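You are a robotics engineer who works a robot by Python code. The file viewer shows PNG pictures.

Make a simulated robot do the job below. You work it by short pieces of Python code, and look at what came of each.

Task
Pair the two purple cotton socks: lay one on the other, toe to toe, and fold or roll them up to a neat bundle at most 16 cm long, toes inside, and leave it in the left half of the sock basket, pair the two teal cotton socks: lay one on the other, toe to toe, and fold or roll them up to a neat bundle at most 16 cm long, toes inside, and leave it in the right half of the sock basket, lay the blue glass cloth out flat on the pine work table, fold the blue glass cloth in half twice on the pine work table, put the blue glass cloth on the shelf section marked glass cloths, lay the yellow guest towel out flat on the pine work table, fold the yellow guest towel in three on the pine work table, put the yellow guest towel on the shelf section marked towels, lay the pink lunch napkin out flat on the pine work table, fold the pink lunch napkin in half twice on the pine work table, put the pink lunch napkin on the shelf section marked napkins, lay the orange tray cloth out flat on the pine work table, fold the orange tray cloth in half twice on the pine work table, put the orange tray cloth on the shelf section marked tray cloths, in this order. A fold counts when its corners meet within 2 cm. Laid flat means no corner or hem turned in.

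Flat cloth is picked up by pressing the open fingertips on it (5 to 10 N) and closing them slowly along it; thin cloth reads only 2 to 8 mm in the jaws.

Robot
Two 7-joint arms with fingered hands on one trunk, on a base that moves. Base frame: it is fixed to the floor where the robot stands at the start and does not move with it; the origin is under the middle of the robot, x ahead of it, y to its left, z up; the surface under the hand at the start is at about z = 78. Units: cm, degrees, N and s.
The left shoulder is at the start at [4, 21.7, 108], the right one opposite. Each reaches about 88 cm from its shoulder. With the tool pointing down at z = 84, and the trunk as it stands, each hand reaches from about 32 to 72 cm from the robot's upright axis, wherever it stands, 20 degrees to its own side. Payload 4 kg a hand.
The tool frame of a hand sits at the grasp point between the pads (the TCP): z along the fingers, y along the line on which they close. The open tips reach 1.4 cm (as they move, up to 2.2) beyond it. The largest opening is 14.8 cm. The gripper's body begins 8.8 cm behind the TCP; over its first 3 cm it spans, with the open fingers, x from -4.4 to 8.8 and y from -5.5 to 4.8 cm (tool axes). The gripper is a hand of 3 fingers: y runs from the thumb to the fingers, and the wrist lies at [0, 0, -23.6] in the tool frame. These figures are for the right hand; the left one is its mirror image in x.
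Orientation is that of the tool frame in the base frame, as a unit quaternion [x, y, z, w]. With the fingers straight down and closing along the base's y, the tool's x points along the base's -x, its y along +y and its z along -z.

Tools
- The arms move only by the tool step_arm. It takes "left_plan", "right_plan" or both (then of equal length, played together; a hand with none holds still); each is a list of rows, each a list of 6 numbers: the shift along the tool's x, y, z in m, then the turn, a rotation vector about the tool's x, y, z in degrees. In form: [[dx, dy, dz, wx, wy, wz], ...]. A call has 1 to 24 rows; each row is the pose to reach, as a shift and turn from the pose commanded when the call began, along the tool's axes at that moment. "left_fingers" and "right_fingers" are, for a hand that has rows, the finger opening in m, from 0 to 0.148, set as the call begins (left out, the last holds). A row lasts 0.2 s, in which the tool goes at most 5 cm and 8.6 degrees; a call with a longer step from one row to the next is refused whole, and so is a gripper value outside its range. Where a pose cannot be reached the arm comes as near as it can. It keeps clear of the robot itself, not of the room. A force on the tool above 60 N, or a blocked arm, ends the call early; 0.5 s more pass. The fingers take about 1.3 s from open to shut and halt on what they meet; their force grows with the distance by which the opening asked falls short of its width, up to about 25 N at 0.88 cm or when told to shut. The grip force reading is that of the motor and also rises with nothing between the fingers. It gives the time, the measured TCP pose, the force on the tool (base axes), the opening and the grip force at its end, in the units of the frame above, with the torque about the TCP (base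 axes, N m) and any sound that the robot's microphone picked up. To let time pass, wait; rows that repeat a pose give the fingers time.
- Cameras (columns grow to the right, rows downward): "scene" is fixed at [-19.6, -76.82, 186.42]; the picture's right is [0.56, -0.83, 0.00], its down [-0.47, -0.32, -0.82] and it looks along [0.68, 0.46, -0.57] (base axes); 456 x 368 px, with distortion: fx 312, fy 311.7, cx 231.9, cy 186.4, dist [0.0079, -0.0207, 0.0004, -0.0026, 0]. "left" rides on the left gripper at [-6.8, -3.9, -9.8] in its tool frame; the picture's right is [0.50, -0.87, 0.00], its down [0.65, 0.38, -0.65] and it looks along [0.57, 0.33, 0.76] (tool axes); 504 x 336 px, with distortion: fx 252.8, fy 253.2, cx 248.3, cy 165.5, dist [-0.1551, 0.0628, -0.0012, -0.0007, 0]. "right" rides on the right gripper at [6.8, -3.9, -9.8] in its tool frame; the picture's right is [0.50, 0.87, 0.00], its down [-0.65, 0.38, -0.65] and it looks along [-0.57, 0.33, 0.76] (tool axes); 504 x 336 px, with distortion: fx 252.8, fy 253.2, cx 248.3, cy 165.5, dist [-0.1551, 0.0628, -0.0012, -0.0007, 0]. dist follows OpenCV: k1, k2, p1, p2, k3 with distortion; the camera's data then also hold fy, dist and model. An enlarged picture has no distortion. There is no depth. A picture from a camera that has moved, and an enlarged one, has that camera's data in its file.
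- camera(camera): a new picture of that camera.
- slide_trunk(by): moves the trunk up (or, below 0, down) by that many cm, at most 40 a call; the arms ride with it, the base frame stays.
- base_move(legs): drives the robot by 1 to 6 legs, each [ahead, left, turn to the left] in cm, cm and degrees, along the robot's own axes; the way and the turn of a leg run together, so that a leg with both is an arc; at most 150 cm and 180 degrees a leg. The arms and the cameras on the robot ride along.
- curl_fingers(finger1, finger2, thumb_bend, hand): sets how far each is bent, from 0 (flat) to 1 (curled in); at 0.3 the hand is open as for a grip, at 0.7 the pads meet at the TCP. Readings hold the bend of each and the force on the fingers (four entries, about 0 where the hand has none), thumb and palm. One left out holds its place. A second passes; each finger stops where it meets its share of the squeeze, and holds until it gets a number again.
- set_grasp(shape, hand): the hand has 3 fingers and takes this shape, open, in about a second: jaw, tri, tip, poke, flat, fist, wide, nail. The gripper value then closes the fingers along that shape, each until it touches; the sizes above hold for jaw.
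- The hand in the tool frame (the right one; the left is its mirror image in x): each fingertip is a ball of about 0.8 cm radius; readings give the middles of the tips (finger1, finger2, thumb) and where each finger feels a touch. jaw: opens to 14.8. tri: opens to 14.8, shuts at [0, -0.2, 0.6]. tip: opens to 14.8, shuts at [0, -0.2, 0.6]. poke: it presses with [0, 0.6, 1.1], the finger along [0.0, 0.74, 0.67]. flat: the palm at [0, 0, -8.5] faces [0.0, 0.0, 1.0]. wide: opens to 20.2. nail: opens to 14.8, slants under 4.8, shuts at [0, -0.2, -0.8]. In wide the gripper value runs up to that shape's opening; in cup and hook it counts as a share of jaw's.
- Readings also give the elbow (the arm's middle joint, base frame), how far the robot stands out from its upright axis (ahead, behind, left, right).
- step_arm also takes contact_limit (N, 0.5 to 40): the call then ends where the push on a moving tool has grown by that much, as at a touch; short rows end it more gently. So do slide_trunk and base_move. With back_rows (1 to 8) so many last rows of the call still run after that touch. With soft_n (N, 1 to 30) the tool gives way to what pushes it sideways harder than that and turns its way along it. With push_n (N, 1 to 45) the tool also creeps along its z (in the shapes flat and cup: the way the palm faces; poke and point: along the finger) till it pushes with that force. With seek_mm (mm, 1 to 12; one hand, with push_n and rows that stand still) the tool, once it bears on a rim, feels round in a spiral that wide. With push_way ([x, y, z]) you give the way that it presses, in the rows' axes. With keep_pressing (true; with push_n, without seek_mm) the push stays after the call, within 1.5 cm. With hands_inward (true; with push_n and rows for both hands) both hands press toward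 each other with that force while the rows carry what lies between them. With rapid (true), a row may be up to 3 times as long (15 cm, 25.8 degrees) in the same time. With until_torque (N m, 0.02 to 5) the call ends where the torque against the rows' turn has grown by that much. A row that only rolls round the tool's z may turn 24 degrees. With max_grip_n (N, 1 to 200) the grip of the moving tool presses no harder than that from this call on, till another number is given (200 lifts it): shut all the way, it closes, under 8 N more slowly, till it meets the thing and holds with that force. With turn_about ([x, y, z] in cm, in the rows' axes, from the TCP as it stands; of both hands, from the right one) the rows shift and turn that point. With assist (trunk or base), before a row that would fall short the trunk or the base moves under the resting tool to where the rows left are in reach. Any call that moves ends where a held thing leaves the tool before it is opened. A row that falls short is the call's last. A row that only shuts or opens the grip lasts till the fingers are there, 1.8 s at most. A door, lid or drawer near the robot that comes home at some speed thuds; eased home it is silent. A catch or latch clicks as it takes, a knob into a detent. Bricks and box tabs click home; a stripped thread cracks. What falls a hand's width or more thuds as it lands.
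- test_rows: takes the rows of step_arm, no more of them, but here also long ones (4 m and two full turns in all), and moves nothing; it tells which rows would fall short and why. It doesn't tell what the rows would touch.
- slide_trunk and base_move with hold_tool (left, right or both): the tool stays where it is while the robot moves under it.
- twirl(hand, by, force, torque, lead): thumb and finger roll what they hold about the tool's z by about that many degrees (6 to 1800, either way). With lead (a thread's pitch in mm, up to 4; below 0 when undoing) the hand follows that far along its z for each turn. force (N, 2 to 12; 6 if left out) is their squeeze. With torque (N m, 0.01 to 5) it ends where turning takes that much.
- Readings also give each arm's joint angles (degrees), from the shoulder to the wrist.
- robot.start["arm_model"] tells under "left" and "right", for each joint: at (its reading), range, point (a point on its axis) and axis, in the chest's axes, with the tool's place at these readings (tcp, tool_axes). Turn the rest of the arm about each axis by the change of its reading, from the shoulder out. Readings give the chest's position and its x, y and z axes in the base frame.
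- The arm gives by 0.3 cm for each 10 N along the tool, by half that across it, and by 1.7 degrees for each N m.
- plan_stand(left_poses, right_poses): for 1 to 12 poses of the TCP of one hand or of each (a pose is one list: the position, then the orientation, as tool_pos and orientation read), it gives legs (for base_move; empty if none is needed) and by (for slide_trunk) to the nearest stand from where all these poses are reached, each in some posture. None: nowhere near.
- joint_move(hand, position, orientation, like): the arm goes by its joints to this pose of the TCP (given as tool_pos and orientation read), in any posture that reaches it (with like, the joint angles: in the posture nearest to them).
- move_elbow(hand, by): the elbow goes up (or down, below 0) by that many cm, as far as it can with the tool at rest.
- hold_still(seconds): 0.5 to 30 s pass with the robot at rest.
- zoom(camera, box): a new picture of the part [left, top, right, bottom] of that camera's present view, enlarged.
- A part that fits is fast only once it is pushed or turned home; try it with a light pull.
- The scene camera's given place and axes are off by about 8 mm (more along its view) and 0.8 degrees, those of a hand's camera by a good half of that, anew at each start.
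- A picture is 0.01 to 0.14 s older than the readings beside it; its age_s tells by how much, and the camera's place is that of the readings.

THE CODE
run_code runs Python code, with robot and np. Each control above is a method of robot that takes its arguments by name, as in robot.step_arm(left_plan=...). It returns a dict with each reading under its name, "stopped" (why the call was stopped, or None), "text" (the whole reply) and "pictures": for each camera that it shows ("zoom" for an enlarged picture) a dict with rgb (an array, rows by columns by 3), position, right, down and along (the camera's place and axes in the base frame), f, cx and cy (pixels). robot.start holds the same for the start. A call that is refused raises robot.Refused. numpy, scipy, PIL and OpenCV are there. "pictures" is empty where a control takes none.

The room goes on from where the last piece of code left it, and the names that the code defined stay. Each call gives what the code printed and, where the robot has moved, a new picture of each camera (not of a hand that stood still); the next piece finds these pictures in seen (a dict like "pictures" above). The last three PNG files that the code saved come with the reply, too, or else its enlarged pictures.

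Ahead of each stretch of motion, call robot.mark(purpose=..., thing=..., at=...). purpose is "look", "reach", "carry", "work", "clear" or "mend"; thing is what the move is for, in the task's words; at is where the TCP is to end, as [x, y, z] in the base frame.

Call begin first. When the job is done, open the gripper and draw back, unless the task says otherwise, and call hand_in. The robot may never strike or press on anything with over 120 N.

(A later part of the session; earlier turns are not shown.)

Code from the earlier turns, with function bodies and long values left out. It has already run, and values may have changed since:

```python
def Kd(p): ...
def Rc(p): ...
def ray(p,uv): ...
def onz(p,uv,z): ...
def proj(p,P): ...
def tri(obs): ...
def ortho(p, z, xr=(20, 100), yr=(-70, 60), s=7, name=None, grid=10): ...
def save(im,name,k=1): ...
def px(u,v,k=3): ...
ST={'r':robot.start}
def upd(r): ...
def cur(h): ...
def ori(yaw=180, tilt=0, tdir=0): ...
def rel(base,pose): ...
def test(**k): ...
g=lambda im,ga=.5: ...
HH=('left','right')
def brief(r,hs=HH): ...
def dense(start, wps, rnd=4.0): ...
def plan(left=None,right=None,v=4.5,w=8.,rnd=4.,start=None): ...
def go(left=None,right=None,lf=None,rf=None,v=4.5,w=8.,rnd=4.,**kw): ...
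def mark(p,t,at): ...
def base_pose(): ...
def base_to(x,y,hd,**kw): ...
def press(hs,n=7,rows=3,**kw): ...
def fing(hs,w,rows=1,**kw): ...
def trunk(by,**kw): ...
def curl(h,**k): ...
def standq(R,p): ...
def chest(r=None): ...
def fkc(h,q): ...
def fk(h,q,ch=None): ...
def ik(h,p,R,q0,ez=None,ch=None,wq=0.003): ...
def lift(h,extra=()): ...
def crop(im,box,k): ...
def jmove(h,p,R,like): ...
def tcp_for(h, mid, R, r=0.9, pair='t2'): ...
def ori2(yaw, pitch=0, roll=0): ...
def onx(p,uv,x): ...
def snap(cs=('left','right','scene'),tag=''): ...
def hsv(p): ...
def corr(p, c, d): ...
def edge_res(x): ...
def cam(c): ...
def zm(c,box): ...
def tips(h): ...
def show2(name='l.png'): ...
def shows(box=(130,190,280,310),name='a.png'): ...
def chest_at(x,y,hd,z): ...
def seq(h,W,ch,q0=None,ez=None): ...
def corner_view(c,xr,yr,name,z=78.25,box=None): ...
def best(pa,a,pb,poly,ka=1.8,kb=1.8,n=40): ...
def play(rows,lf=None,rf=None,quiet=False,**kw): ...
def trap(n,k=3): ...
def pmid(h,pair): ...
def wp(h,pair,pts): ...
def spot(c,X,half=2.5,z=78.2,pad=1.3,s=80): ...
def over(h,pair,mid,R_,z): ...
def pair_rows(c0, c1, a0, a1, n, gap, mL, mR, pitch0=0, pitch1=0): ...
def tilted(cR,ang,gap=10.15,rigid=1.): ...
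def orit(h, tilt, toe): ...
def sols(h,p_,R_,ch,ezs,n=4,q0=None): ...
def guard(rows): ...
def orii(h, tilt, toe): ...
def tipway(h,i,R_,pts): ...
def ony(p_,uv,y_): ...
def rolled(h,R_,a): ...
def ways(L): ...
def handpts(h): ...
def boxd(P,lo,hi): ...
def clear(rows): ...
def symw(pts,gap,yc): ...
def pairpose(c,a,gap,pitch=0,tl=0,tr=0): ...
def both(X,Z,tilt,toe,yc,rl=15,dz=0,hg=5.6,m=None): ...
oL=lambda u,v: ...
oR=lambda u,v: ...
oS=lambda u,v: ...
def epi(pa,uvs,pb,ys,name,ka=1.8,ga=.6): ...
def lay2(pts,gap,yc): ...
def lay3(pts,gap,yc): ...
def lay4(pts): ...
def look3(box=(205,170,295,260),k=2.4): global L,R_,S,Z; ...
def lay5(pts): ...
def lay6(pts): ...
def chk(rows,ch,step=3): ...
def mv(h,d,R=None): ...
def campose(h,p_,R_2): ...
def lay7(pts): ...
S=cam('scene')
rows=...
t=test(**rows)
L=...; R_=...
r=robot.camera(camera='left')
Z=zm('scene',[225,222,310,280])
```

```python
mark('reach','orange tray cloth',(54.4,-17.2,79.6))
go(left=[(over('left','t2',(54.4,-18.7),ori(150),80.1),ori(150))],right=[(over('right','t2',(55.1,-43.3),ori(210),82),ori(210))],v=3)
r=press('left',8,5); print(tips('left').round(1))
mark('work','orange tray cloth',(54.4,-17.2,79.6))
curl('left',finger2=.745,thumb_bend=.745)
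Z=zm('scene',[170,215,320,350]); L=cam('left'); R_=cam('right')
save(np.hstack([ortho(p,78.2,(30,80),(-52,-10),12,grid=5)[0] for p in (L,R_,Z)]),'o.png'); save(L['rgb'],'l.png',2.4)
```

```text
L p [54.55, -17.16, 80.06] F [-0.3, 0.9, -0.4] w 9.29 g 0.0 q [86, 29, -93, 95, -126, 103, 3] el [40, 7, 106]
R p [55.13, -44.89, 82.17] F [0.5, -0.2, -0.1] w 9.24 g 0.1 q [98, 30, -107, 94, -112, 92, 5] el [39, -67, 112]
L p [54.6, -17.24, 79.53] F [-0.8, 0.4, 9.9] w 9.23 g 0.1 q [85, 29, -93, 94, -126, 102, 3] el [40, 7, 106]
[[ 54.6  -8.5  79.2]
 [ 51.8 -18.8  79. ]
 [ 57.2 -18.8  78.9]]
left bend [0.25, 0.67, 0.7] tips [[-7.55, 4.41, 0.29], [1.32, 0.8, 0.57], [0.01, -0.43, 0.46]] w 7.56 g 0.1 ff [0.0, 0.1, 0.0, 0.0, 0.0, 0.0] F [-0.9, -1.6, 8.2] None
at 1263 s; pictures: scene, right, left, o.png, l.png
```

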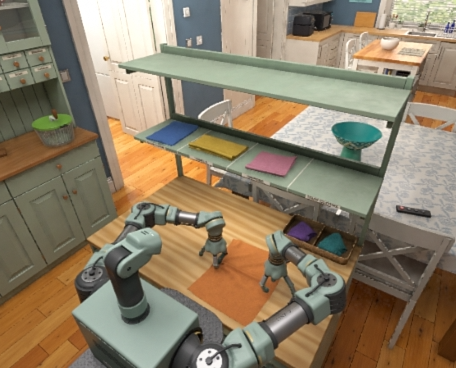

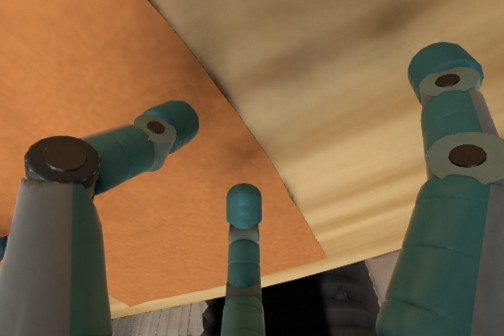

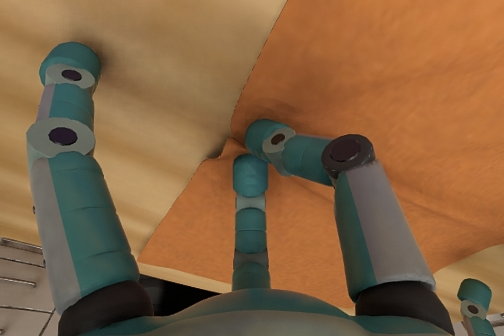

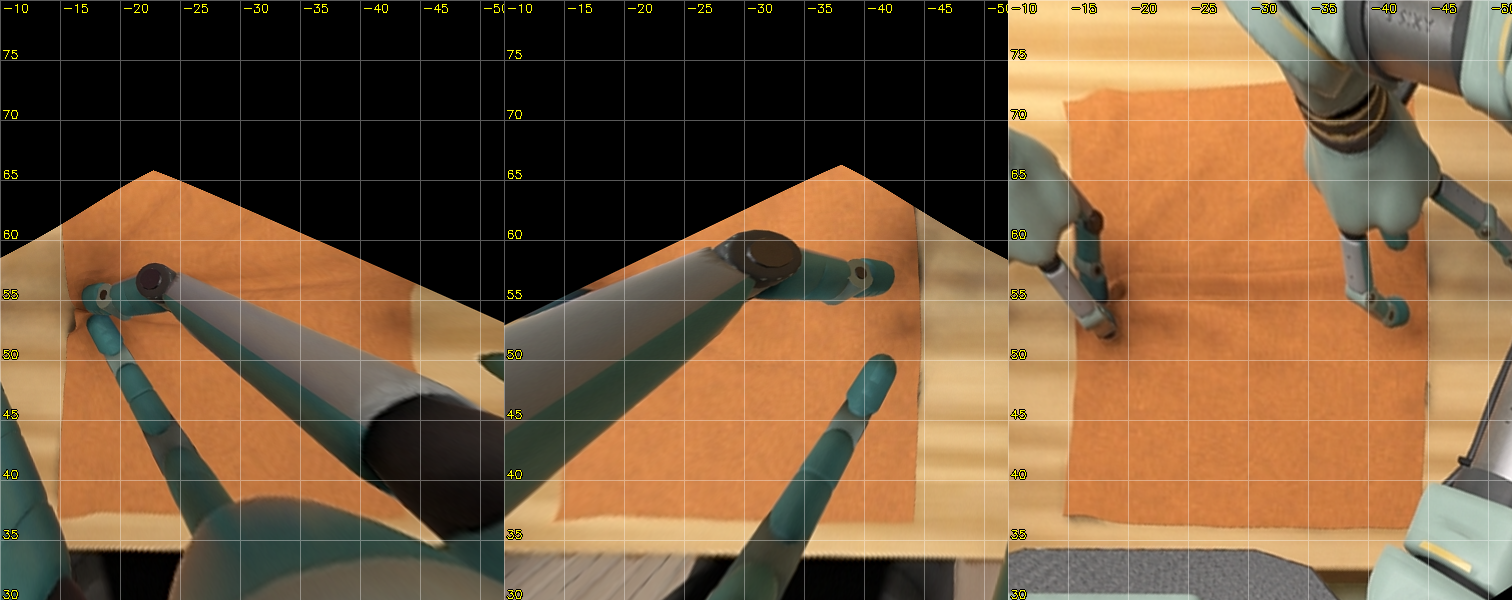

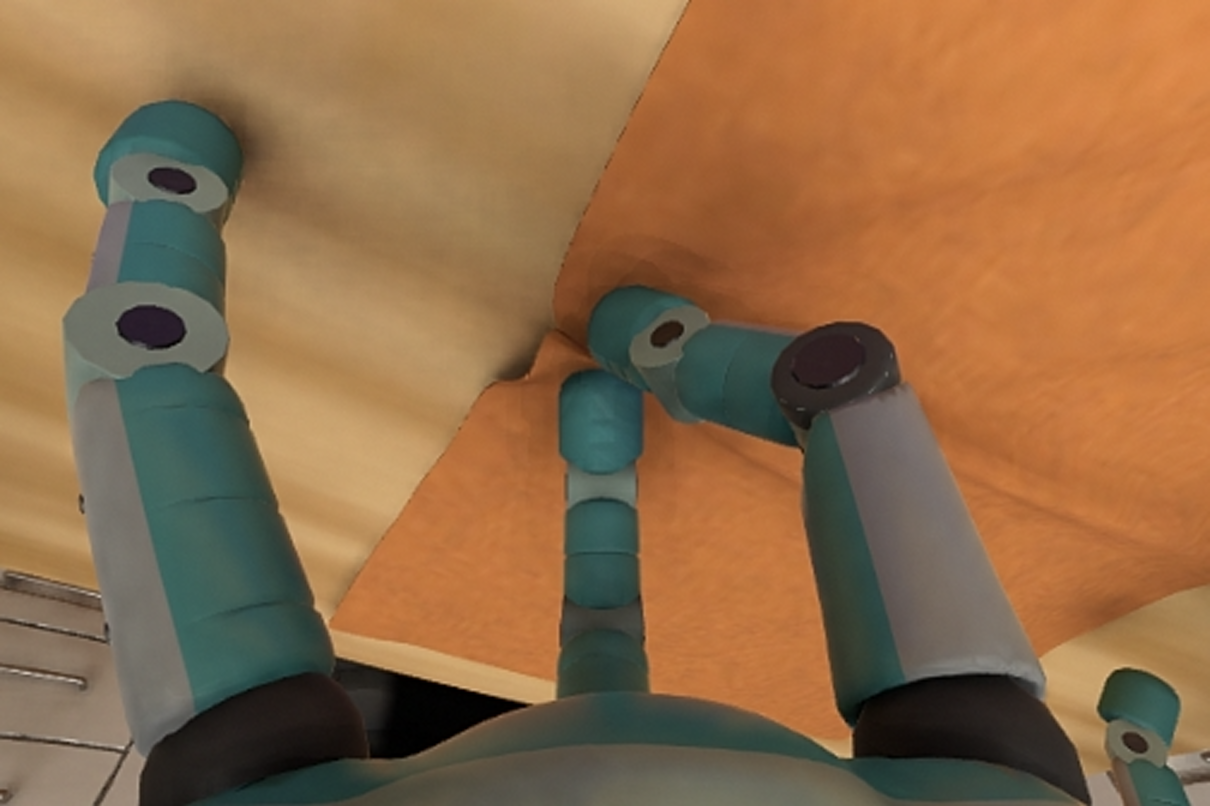

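```python
mark('reach','orange tray cloth',(55.1,-44.2,79.6))
go(right=[(over('right','t2',(55.1,-42.7),ori(210),80.1),ori(210))],v=2)
r=press('right',8,5); print(tips('right').round(1))
mark('work','orange tray cloth',(55.1,-44.2,79.6))
go(left=[mv('left',(0,-1.3,.8))],v=1)
curl('right',finger2=.745,thumb_bend=.745)
Z=zm('scene',[170,215,320,350]); L=cam('left'); R_=cam('right')
save(np.hstack([ortho(p,78.2,(30,80),(-52,-10),12,grid=5)[0] for p in (L,R_,Z)]),'o.png'); save(R_['rgb'],'r.png',2.4)
for h in HH: print(h,(cur(h)[0]+cur(h)[1].apply(pmid(h,'t2'))).round(2),ST['r'][h+'_fingertips'],ST['r'][h+'_finger forces'])
```

```text
R p [55.13, -44.39, 80.11] F [0.0, -0.1, -0.9] w 9.24 g 0.1 q [95, 29, -107, 94, -113, 89, 7] el [40, -67, 110]
R p [55.04, -44.35, 79.5] F [-0.8, -0.8, 8.2] w 9.21 g 0.1 q [94, 29, -107, 93, -113, 89, 7] el [40, -67, 110]
[[ 55.1 -53.2  79.1]
 [ 52.3 -42.7  79. ]
 [ 57.8 -42.7  78.9]]
L p [54.49, -18.36, 79.81] F [-0.2, -0.4, -0.3] w 7.53 g 0.1 q [86, 28, -93, 94, -126, 103, 4] el [40, 6, 106]
right bend [0.25, 0.67, 0.7] tips [[7.64, 4.38, 0.32], [-1.24, 0.77, 0.5], [0.02, -0.52, 0.26]] w 7.48 g 0.0 ff [0.1, 0.0, 0.0, 0.0, 0.0, 0.0] F [-0.6, 1.8, 8.8] None
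left [ 54.08 -18.74  79.23] [[-7.55, 4.41, 0.29], [1.03, 0.75, 0.66], [0.01, -0.43, 0.46]] [0.0, 0.0, 0.1, 0.0, 0.0, 0.1]
right [ 54.59 -43.7   79.06] [[7.64, 4.38, 0.32], [-1.24, 0.77, 0.5], [0.02, -0.52, 0.26]] [0.1, 0.0, 0.0, 0.0, 0.0, 0.0]
at 1268 s; pictures: scene, right, left, o.png, r.png
```

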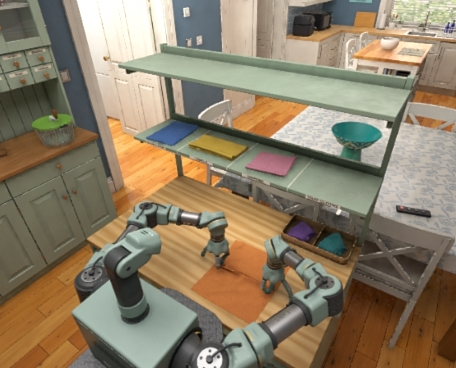

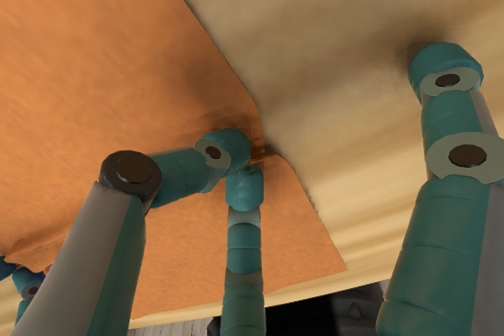

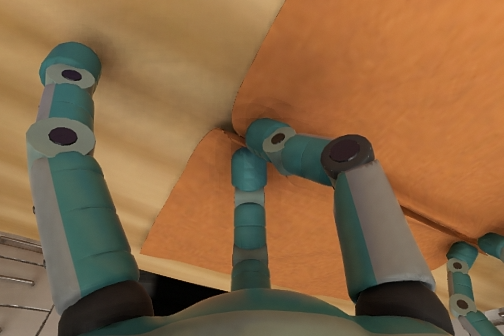

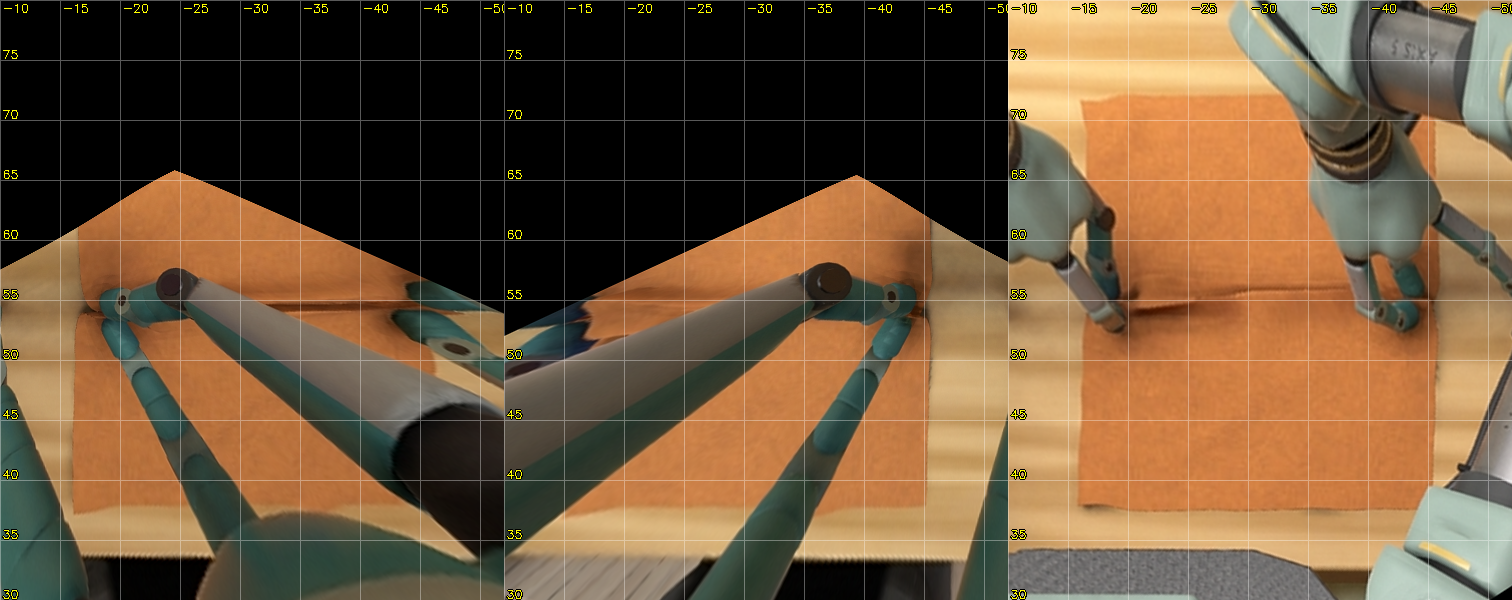

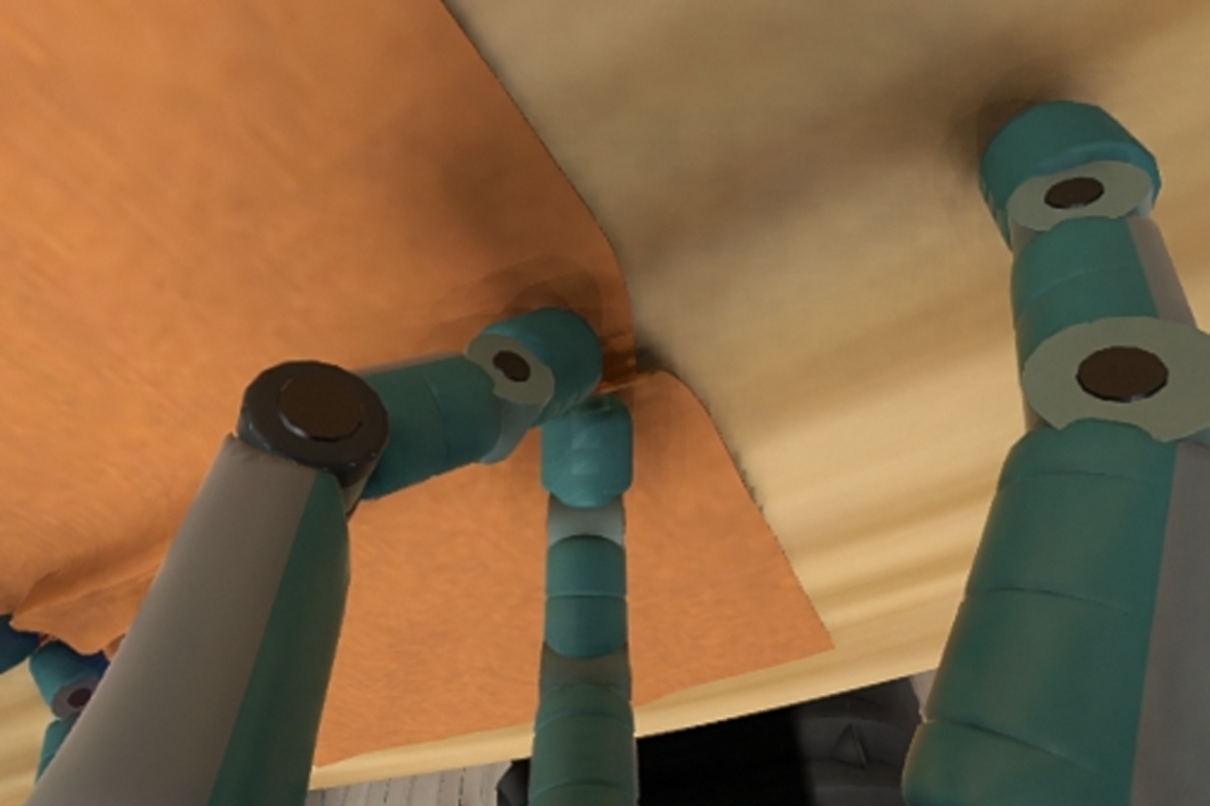

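```python
mark('work','orange tray cloth',(61,-31.2,98.8))
W=symw([(54.4,81,0),(54.8,88,0),(57.5,95.5,3),(61,98.8,6)],25.1,-31.2)
rows=plan(**W,v=2.6,rnd=3); clear(rows); t=test(**rows)
if 'every row' in t['text']:
    play(rows)
    look3((190,190,330,320))
```

```text
left table [1.4, 3.8, 6.2, 8.6, 10.9, 13.1, 15.3, 17.3, 19.0, 19.7]
right table [1.4, 3.8, 6.2, 8.5, 10.9, 13.1, 15.3, 17.3, 19.0, 19.7]
every row is in reach
left fingertips at the last pose, as now bent (base frame): [[61.3, -9.7, 99.3], [60.3, -18.9, 98.8], [61.8, -18.7, 99.2]]
right fingertips at the last pose, as now bent (base frame): [[61.5, -53.1, 98.6], [60.2, -43.6, 98.2], [62.0, -44.0, 98.6]]
L p [61.2, -18.42, 99.68] F [-0.7, -0.3, 0.0] w 7.61 g 0.1 q [108, 22, -93, 76, -118, 115, -14] el [40, 2, 119]
R p [61.49, -44.46, 98.85] F [-0.5, 0.1, 0.4] w 7.46 g 0.2 q [114, 24, -106, 77, -105, 104, -12] el [39, -64, 122]
at 1271 s; pictures: scene, right, left, z.png, l.png, r.png
```

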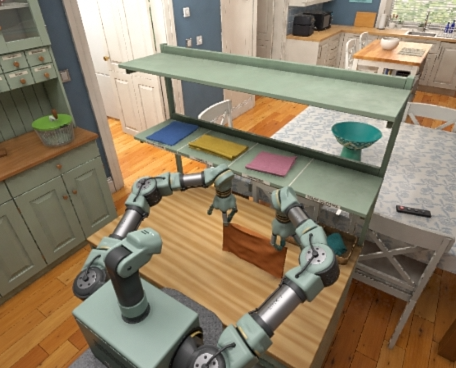

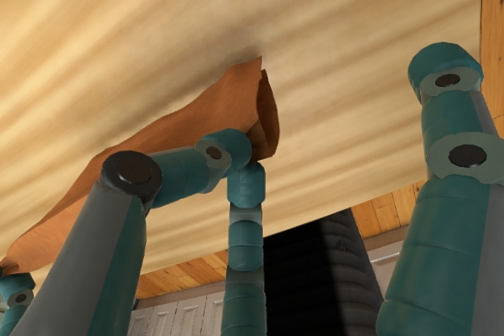

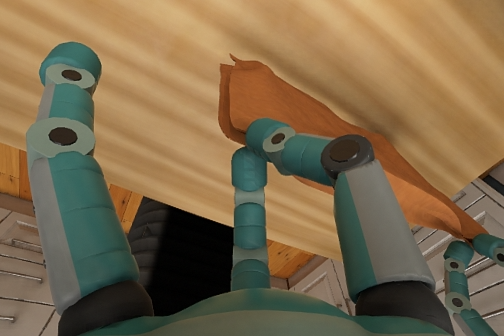

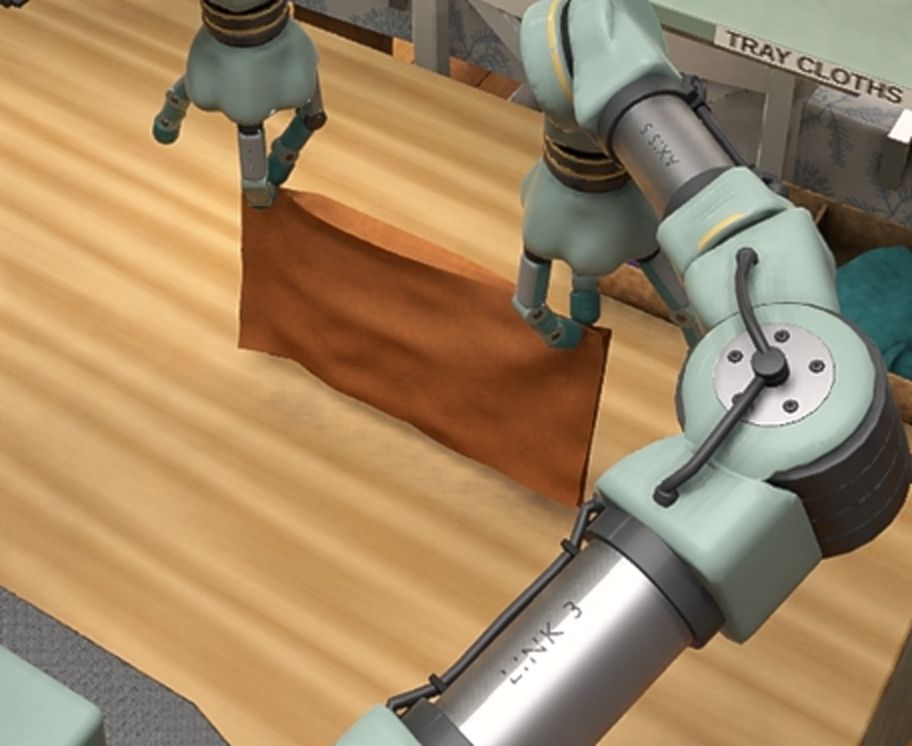

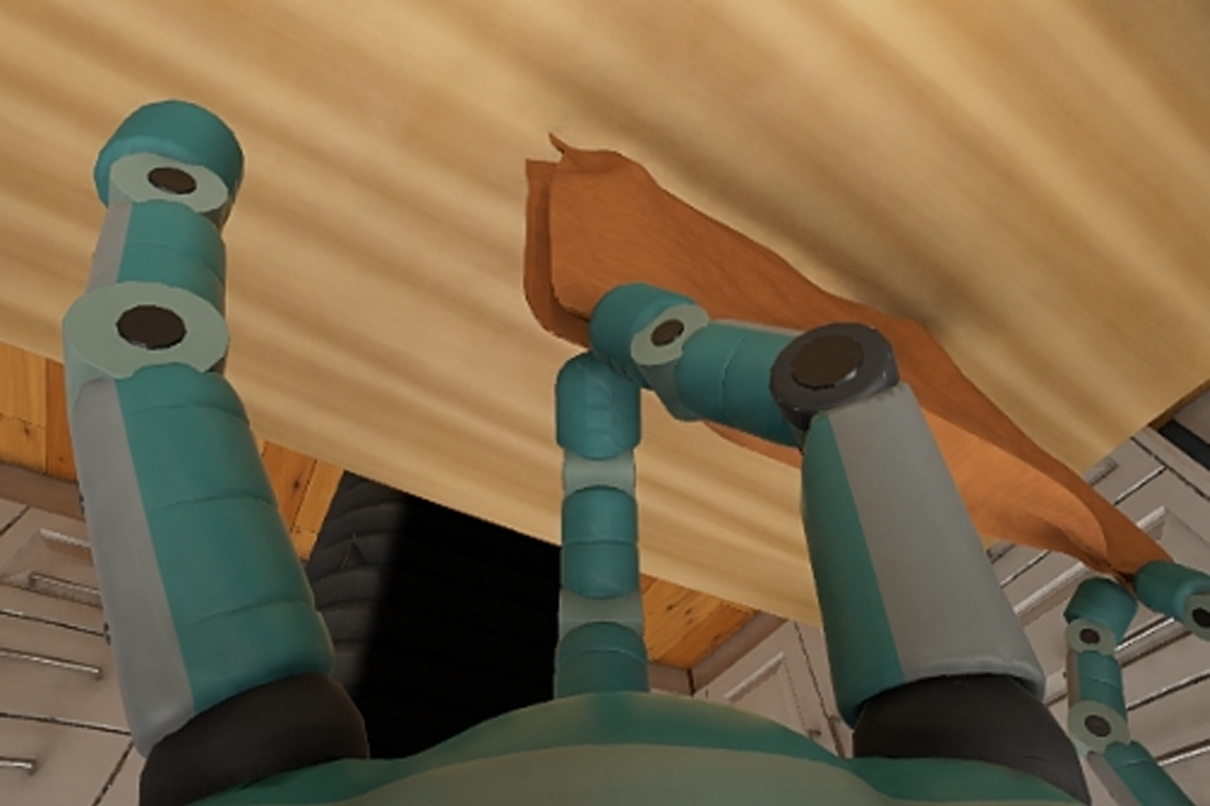

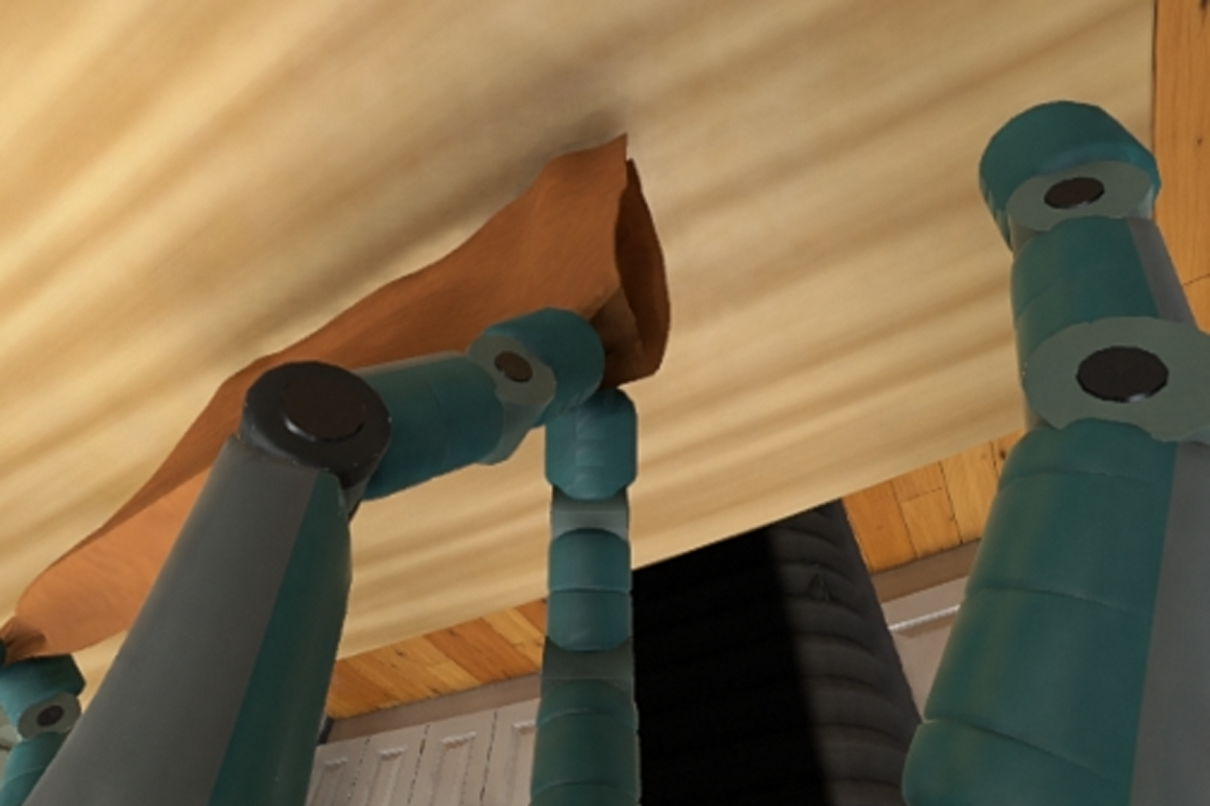

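```python
print(tri([(Z,px(240,348,2)),(L,px(527,160,2.4))]),tri([(Z,px(583,507,2)),(R_,px(633,160,2.4))]))
for z in (78.2,79,80): print(onz(L,[px(527,160,2.4),px(549,131,2.4)],z).round(1).tolist(),onz(R_,[px(633,160,2.4),px(627,133,2.4)],z).round(1).tolist())
for h in HH: print(h,(cur(h)[0]+cur(h)[1].apply(pmid(h,'t2'))).round(2),ST['r'][h+'_fingertips'])
```

```text
(array([ 59.87, -16.66,  81.22]), [0.04852087495250491, 0.04852087495250382]) (array([ 60.93, -45.63,  80.55]), [0.33697086842635976, 0.33697086842636303])
[[59.1, -16.9, 78.2], [61.0, -17.2, 78.2]] [[60.4, -45.1, 78.2], [61.6, -45.4, 78.2]]
[[59.3, -16.9, 79.0], [61.2, -17.2, 79.0]] [[60.5, -45.1, 79.0], [61.8, -45.5, 79.0]]
[[59.6, -16.8, 80.0], [61.3, -17.1, 80.0]] [[60.7, -45.2, 80.0], [61.9, -45.6, 80.0]]
left [ 60.86 -18.79  99.08] [[-7.55, 4.41, 0.29], [1.03, 0.75, 0.66], [0.01, -0.43, 0.46]]
right [ 61.14 -44.11  98.35] [[7.63, 4.37, 0.3], [-1.09, 0.82, 0.55], [0.08, -0.47, 0.37]]
at 1271 s; pictures: none, as the robot has not moved
```

```python
mark('work','orange tray cloth',(43,-31.3,81))
W=symw([(58.3,96.0,8),(53.0,92.0,11),(46.8,85.9,15),(42.8,80.9,17)],25.3,-31.4)
rows=plan(**W,v=2.2,rnd=3); clear(rows); t=test(**rows)
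if 'every row' in t['text']:
    play(rows)
    look3((185,225,305,335))
    save(np.hstack([ortho(p,78.4,(32,70),(-52,-10),12,grid=5)[0] for p in (L,R_,Z)]),'z.png')
```

```text
left table [19.1, 17.5, 16.0, 14.7, 13.4, 11.9, 10.4, 8.9, 7.4, 5.8, 4.1, 2.4, 1.7]
right table [18.6, 17.3, 16.0, 14.7, 13.3, 11.9, 10.4, 8.9, 7.4, 5.8, 4.1, 2.4, 1.7]
every row is in reach
left fingertips at the last pose, as now bent (base frame): [[43.3, -9.6, 81.0], [42.4, -18.9, 80.4], [43.8, -18.6, 81.0]]
right fingertips at the last pose, as now bent (base frame): [[43.2, -53.0, 81.2], [42.0, -43.7, 80.6], [43.5, -44.0, 81.3]]
L p [43.25, -18.13, 81.35] F [0.8, 0.1, 0.5] w 7.61 g 0.2 q [87, 34, -97, 135, -150, 109, 38] el [39, 9, 106]
R p [43.07, -44.28, 81.71] F [-0.2, -0.2, 0.0] w 7.46 g 0.0 q [98, 36, -109, 137, -142, 94, 46] el [37, -71, 112]
at 1275 s; pictures: scene, right, left, l.png, r.png, z.png
```

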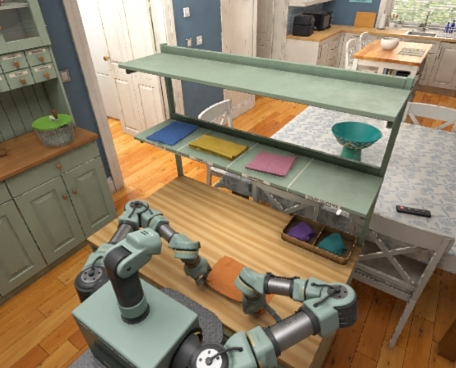

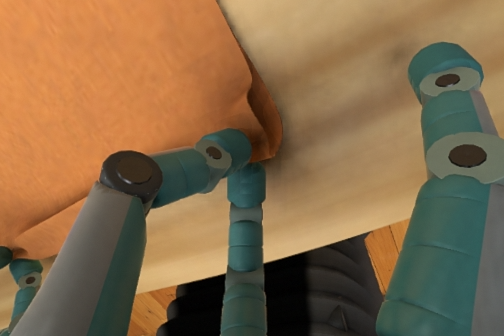

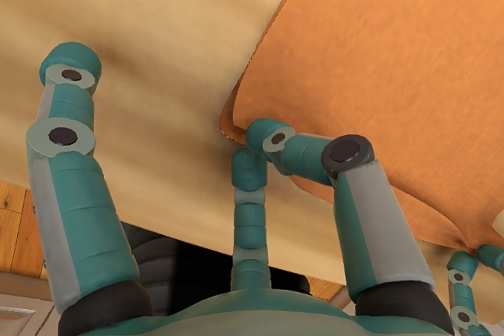

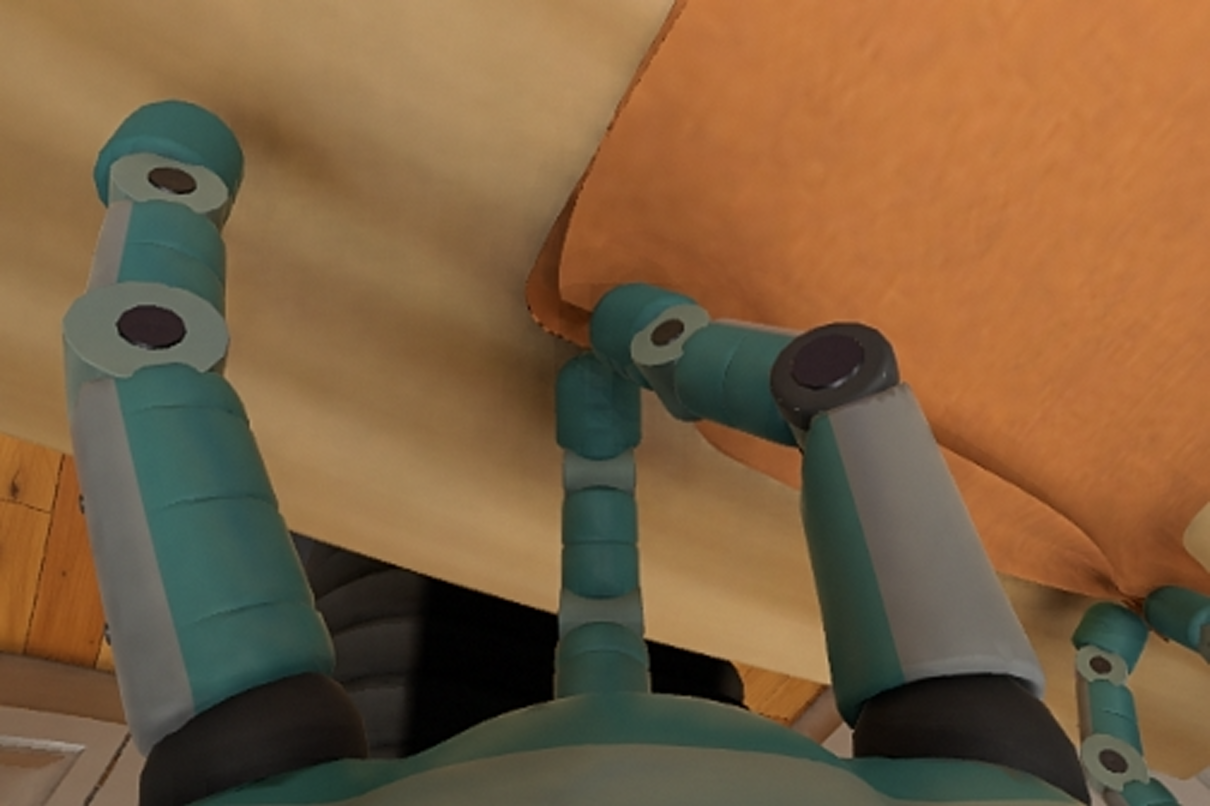

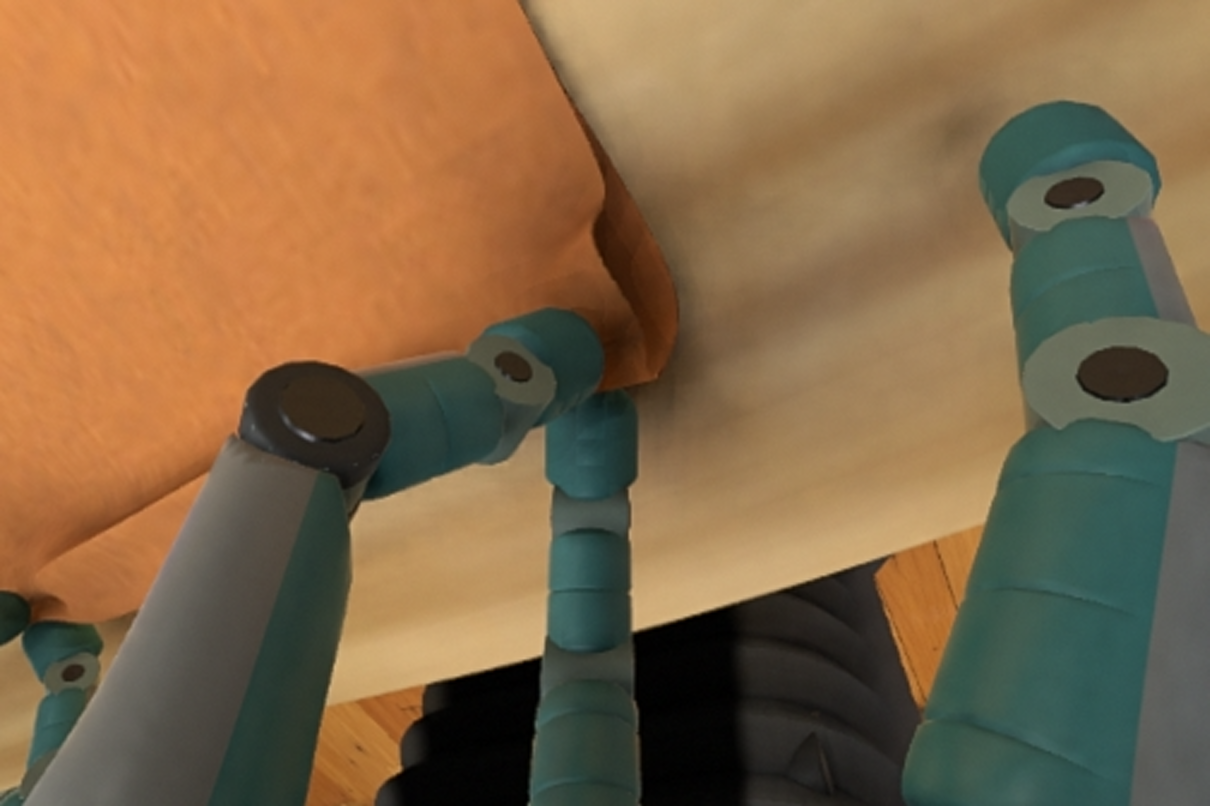

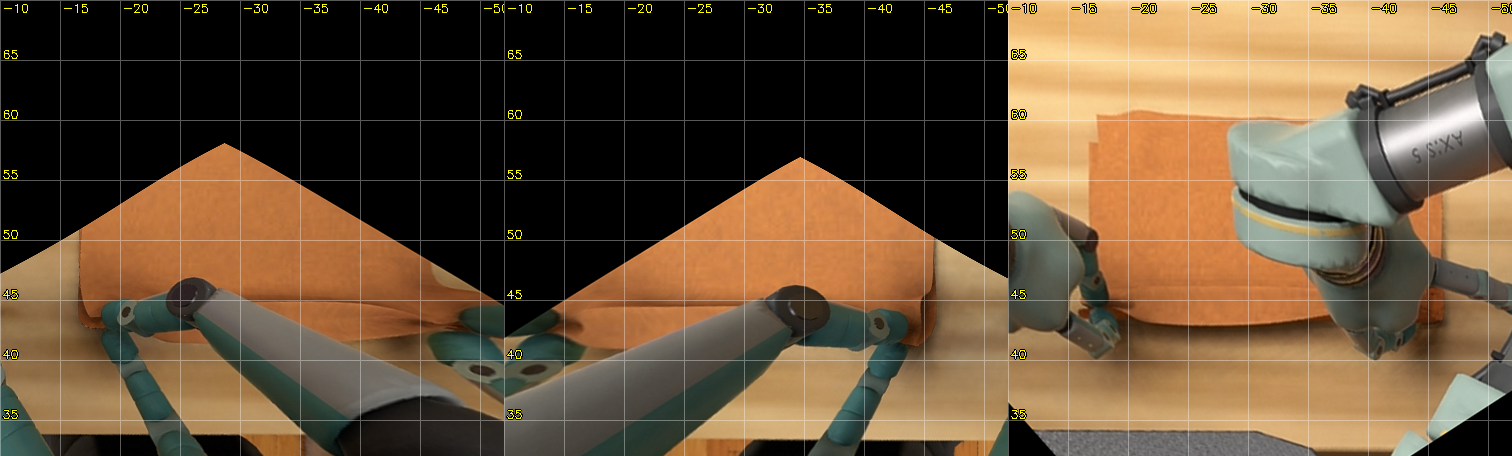

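```python
u=proj(S,[(59.5,-17,78.3)])[0]; print(u)
Z1=zm('scene',[u[0]-14,u[1]-11,u[0]+14,u[1]+11]); save(g(Z1['rgb'],.8),'a.png',2)
u=proj(S,[(59.5,-45,78.3)])[0]; print(u)
Z2=zm('scene',[u[0]-18,u[1]-16,u[0]+18,u[1]+22]); save(g(Z2['rgb'],.8),'b.png',2)
```

```text
[222.86 256.08]
[278.19 283.42]
at 1275 s; pictures: a.png, b.png
```

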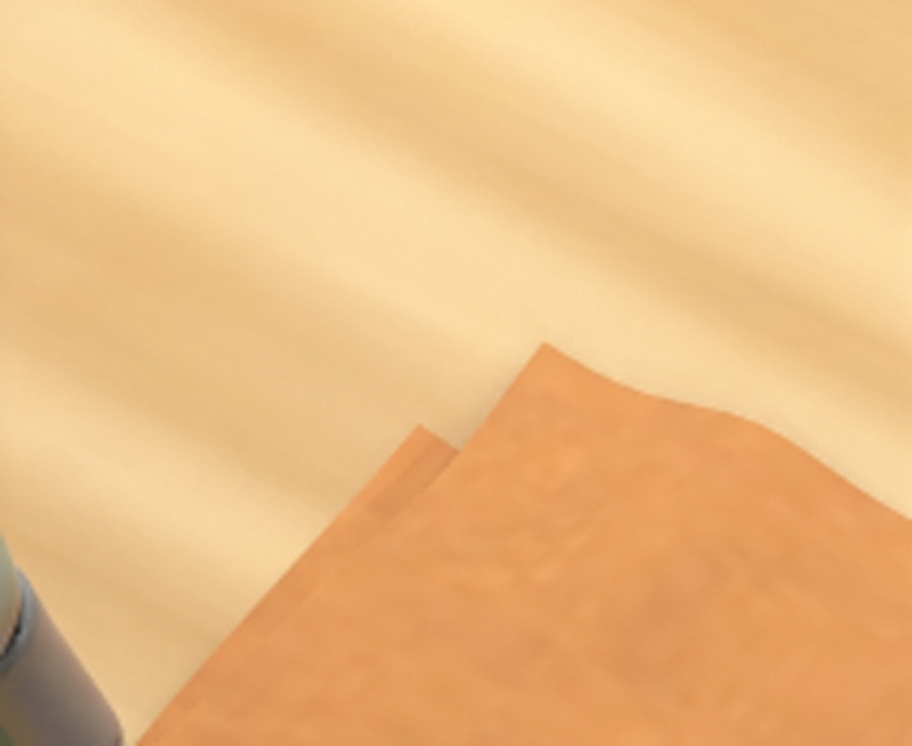

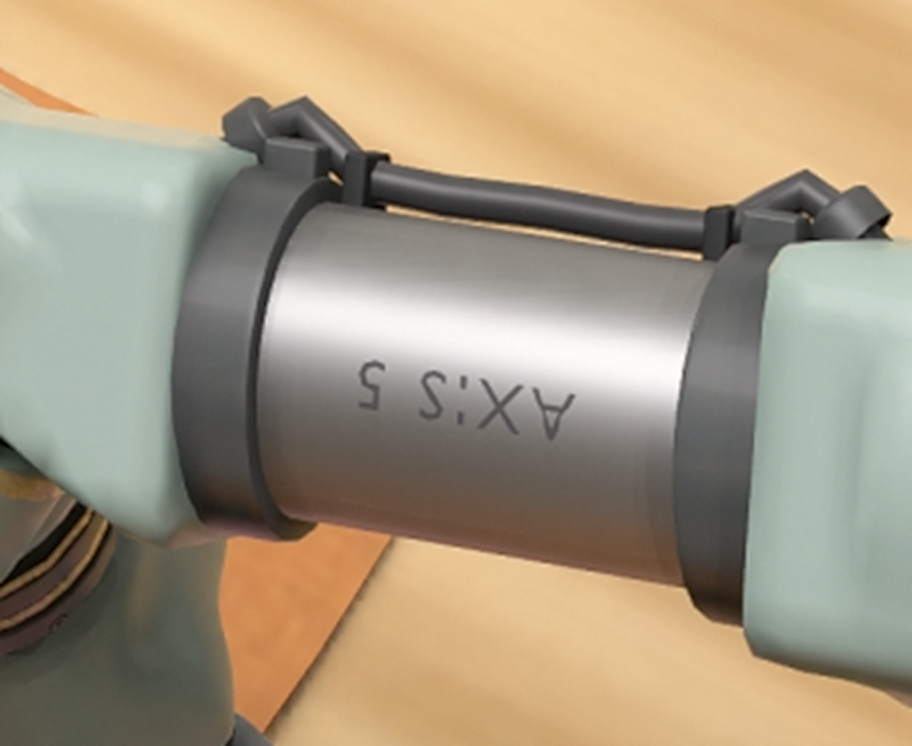

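```python
for z in (78.2,78.5,78.8): print(onz(Z1,[px(545,342,2),px(420,425,2)],z).round(2).tolist())
```

```text
[[60.6, -17.35, 78.2], [58.31, -16.72, 78.2]]
[[60.37, -17.51, 78.5], [58.09, -16.89, 78.5]]
[[60.15, -17.68, 78.8], [57.87, -17.05, 78.8]]
at 1275 s; pictures: none, as the robot has not moved
```

```python
mark('work','orange tray cloth',(40,-31.3,80.3))
W=symw([(41.3,80.3,17),(39.6,79.9,17)],25.3,-31.4)
rows=plan(**W,v=1.0,rnd=1); clear(rows); t=test(**rows)
if 'every row' in t['text']:
    play(rows)
    look3((185,225,305,335))
    u=proj(S,[(58,-17,78.3)])[0]
    Z1=zm('scene',[u[0]-14,u[1]-11,u[0]+14,u[1]+11]); save(g(Z1['rgb'],.8),'z.png',2)
```

```text
left table [1.4, 1.2, 1.0, 0.8, 0.7]
right table [1.7, 1.3, 1.0, 0.8, 0.7]
every row is in reach
left fingertips at the last pose, as now bent (base frame): [[39.9, -9.8, 80.2], [38.9, -19.1, 79.6], [40.3, -18.8, 80.2]]
right fingertips at the last pose, as now bent (base frame): [[40.0, -53.1, 80.0], [38.8, -43.8, 79.3], [40.2, -44.2, 80.1]]
L p [39.8, -18.71, 80.65] F [-1.1, -0.6, 0.6] w 7.61 g 0.1 q [86, 32, -98, 141, -154, 112, 43] el [39, 9, 106]
R p [39.76, -44.39, 80.33] F [-0.3, -0.1, -0.3] w 7.46 g 0.0 q [96, 36, -111, 143, -148, 97, 52] el [38, -71, 110]
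at 1277 s; pictures: scene, right, left, l.png, r.png, z.png
```

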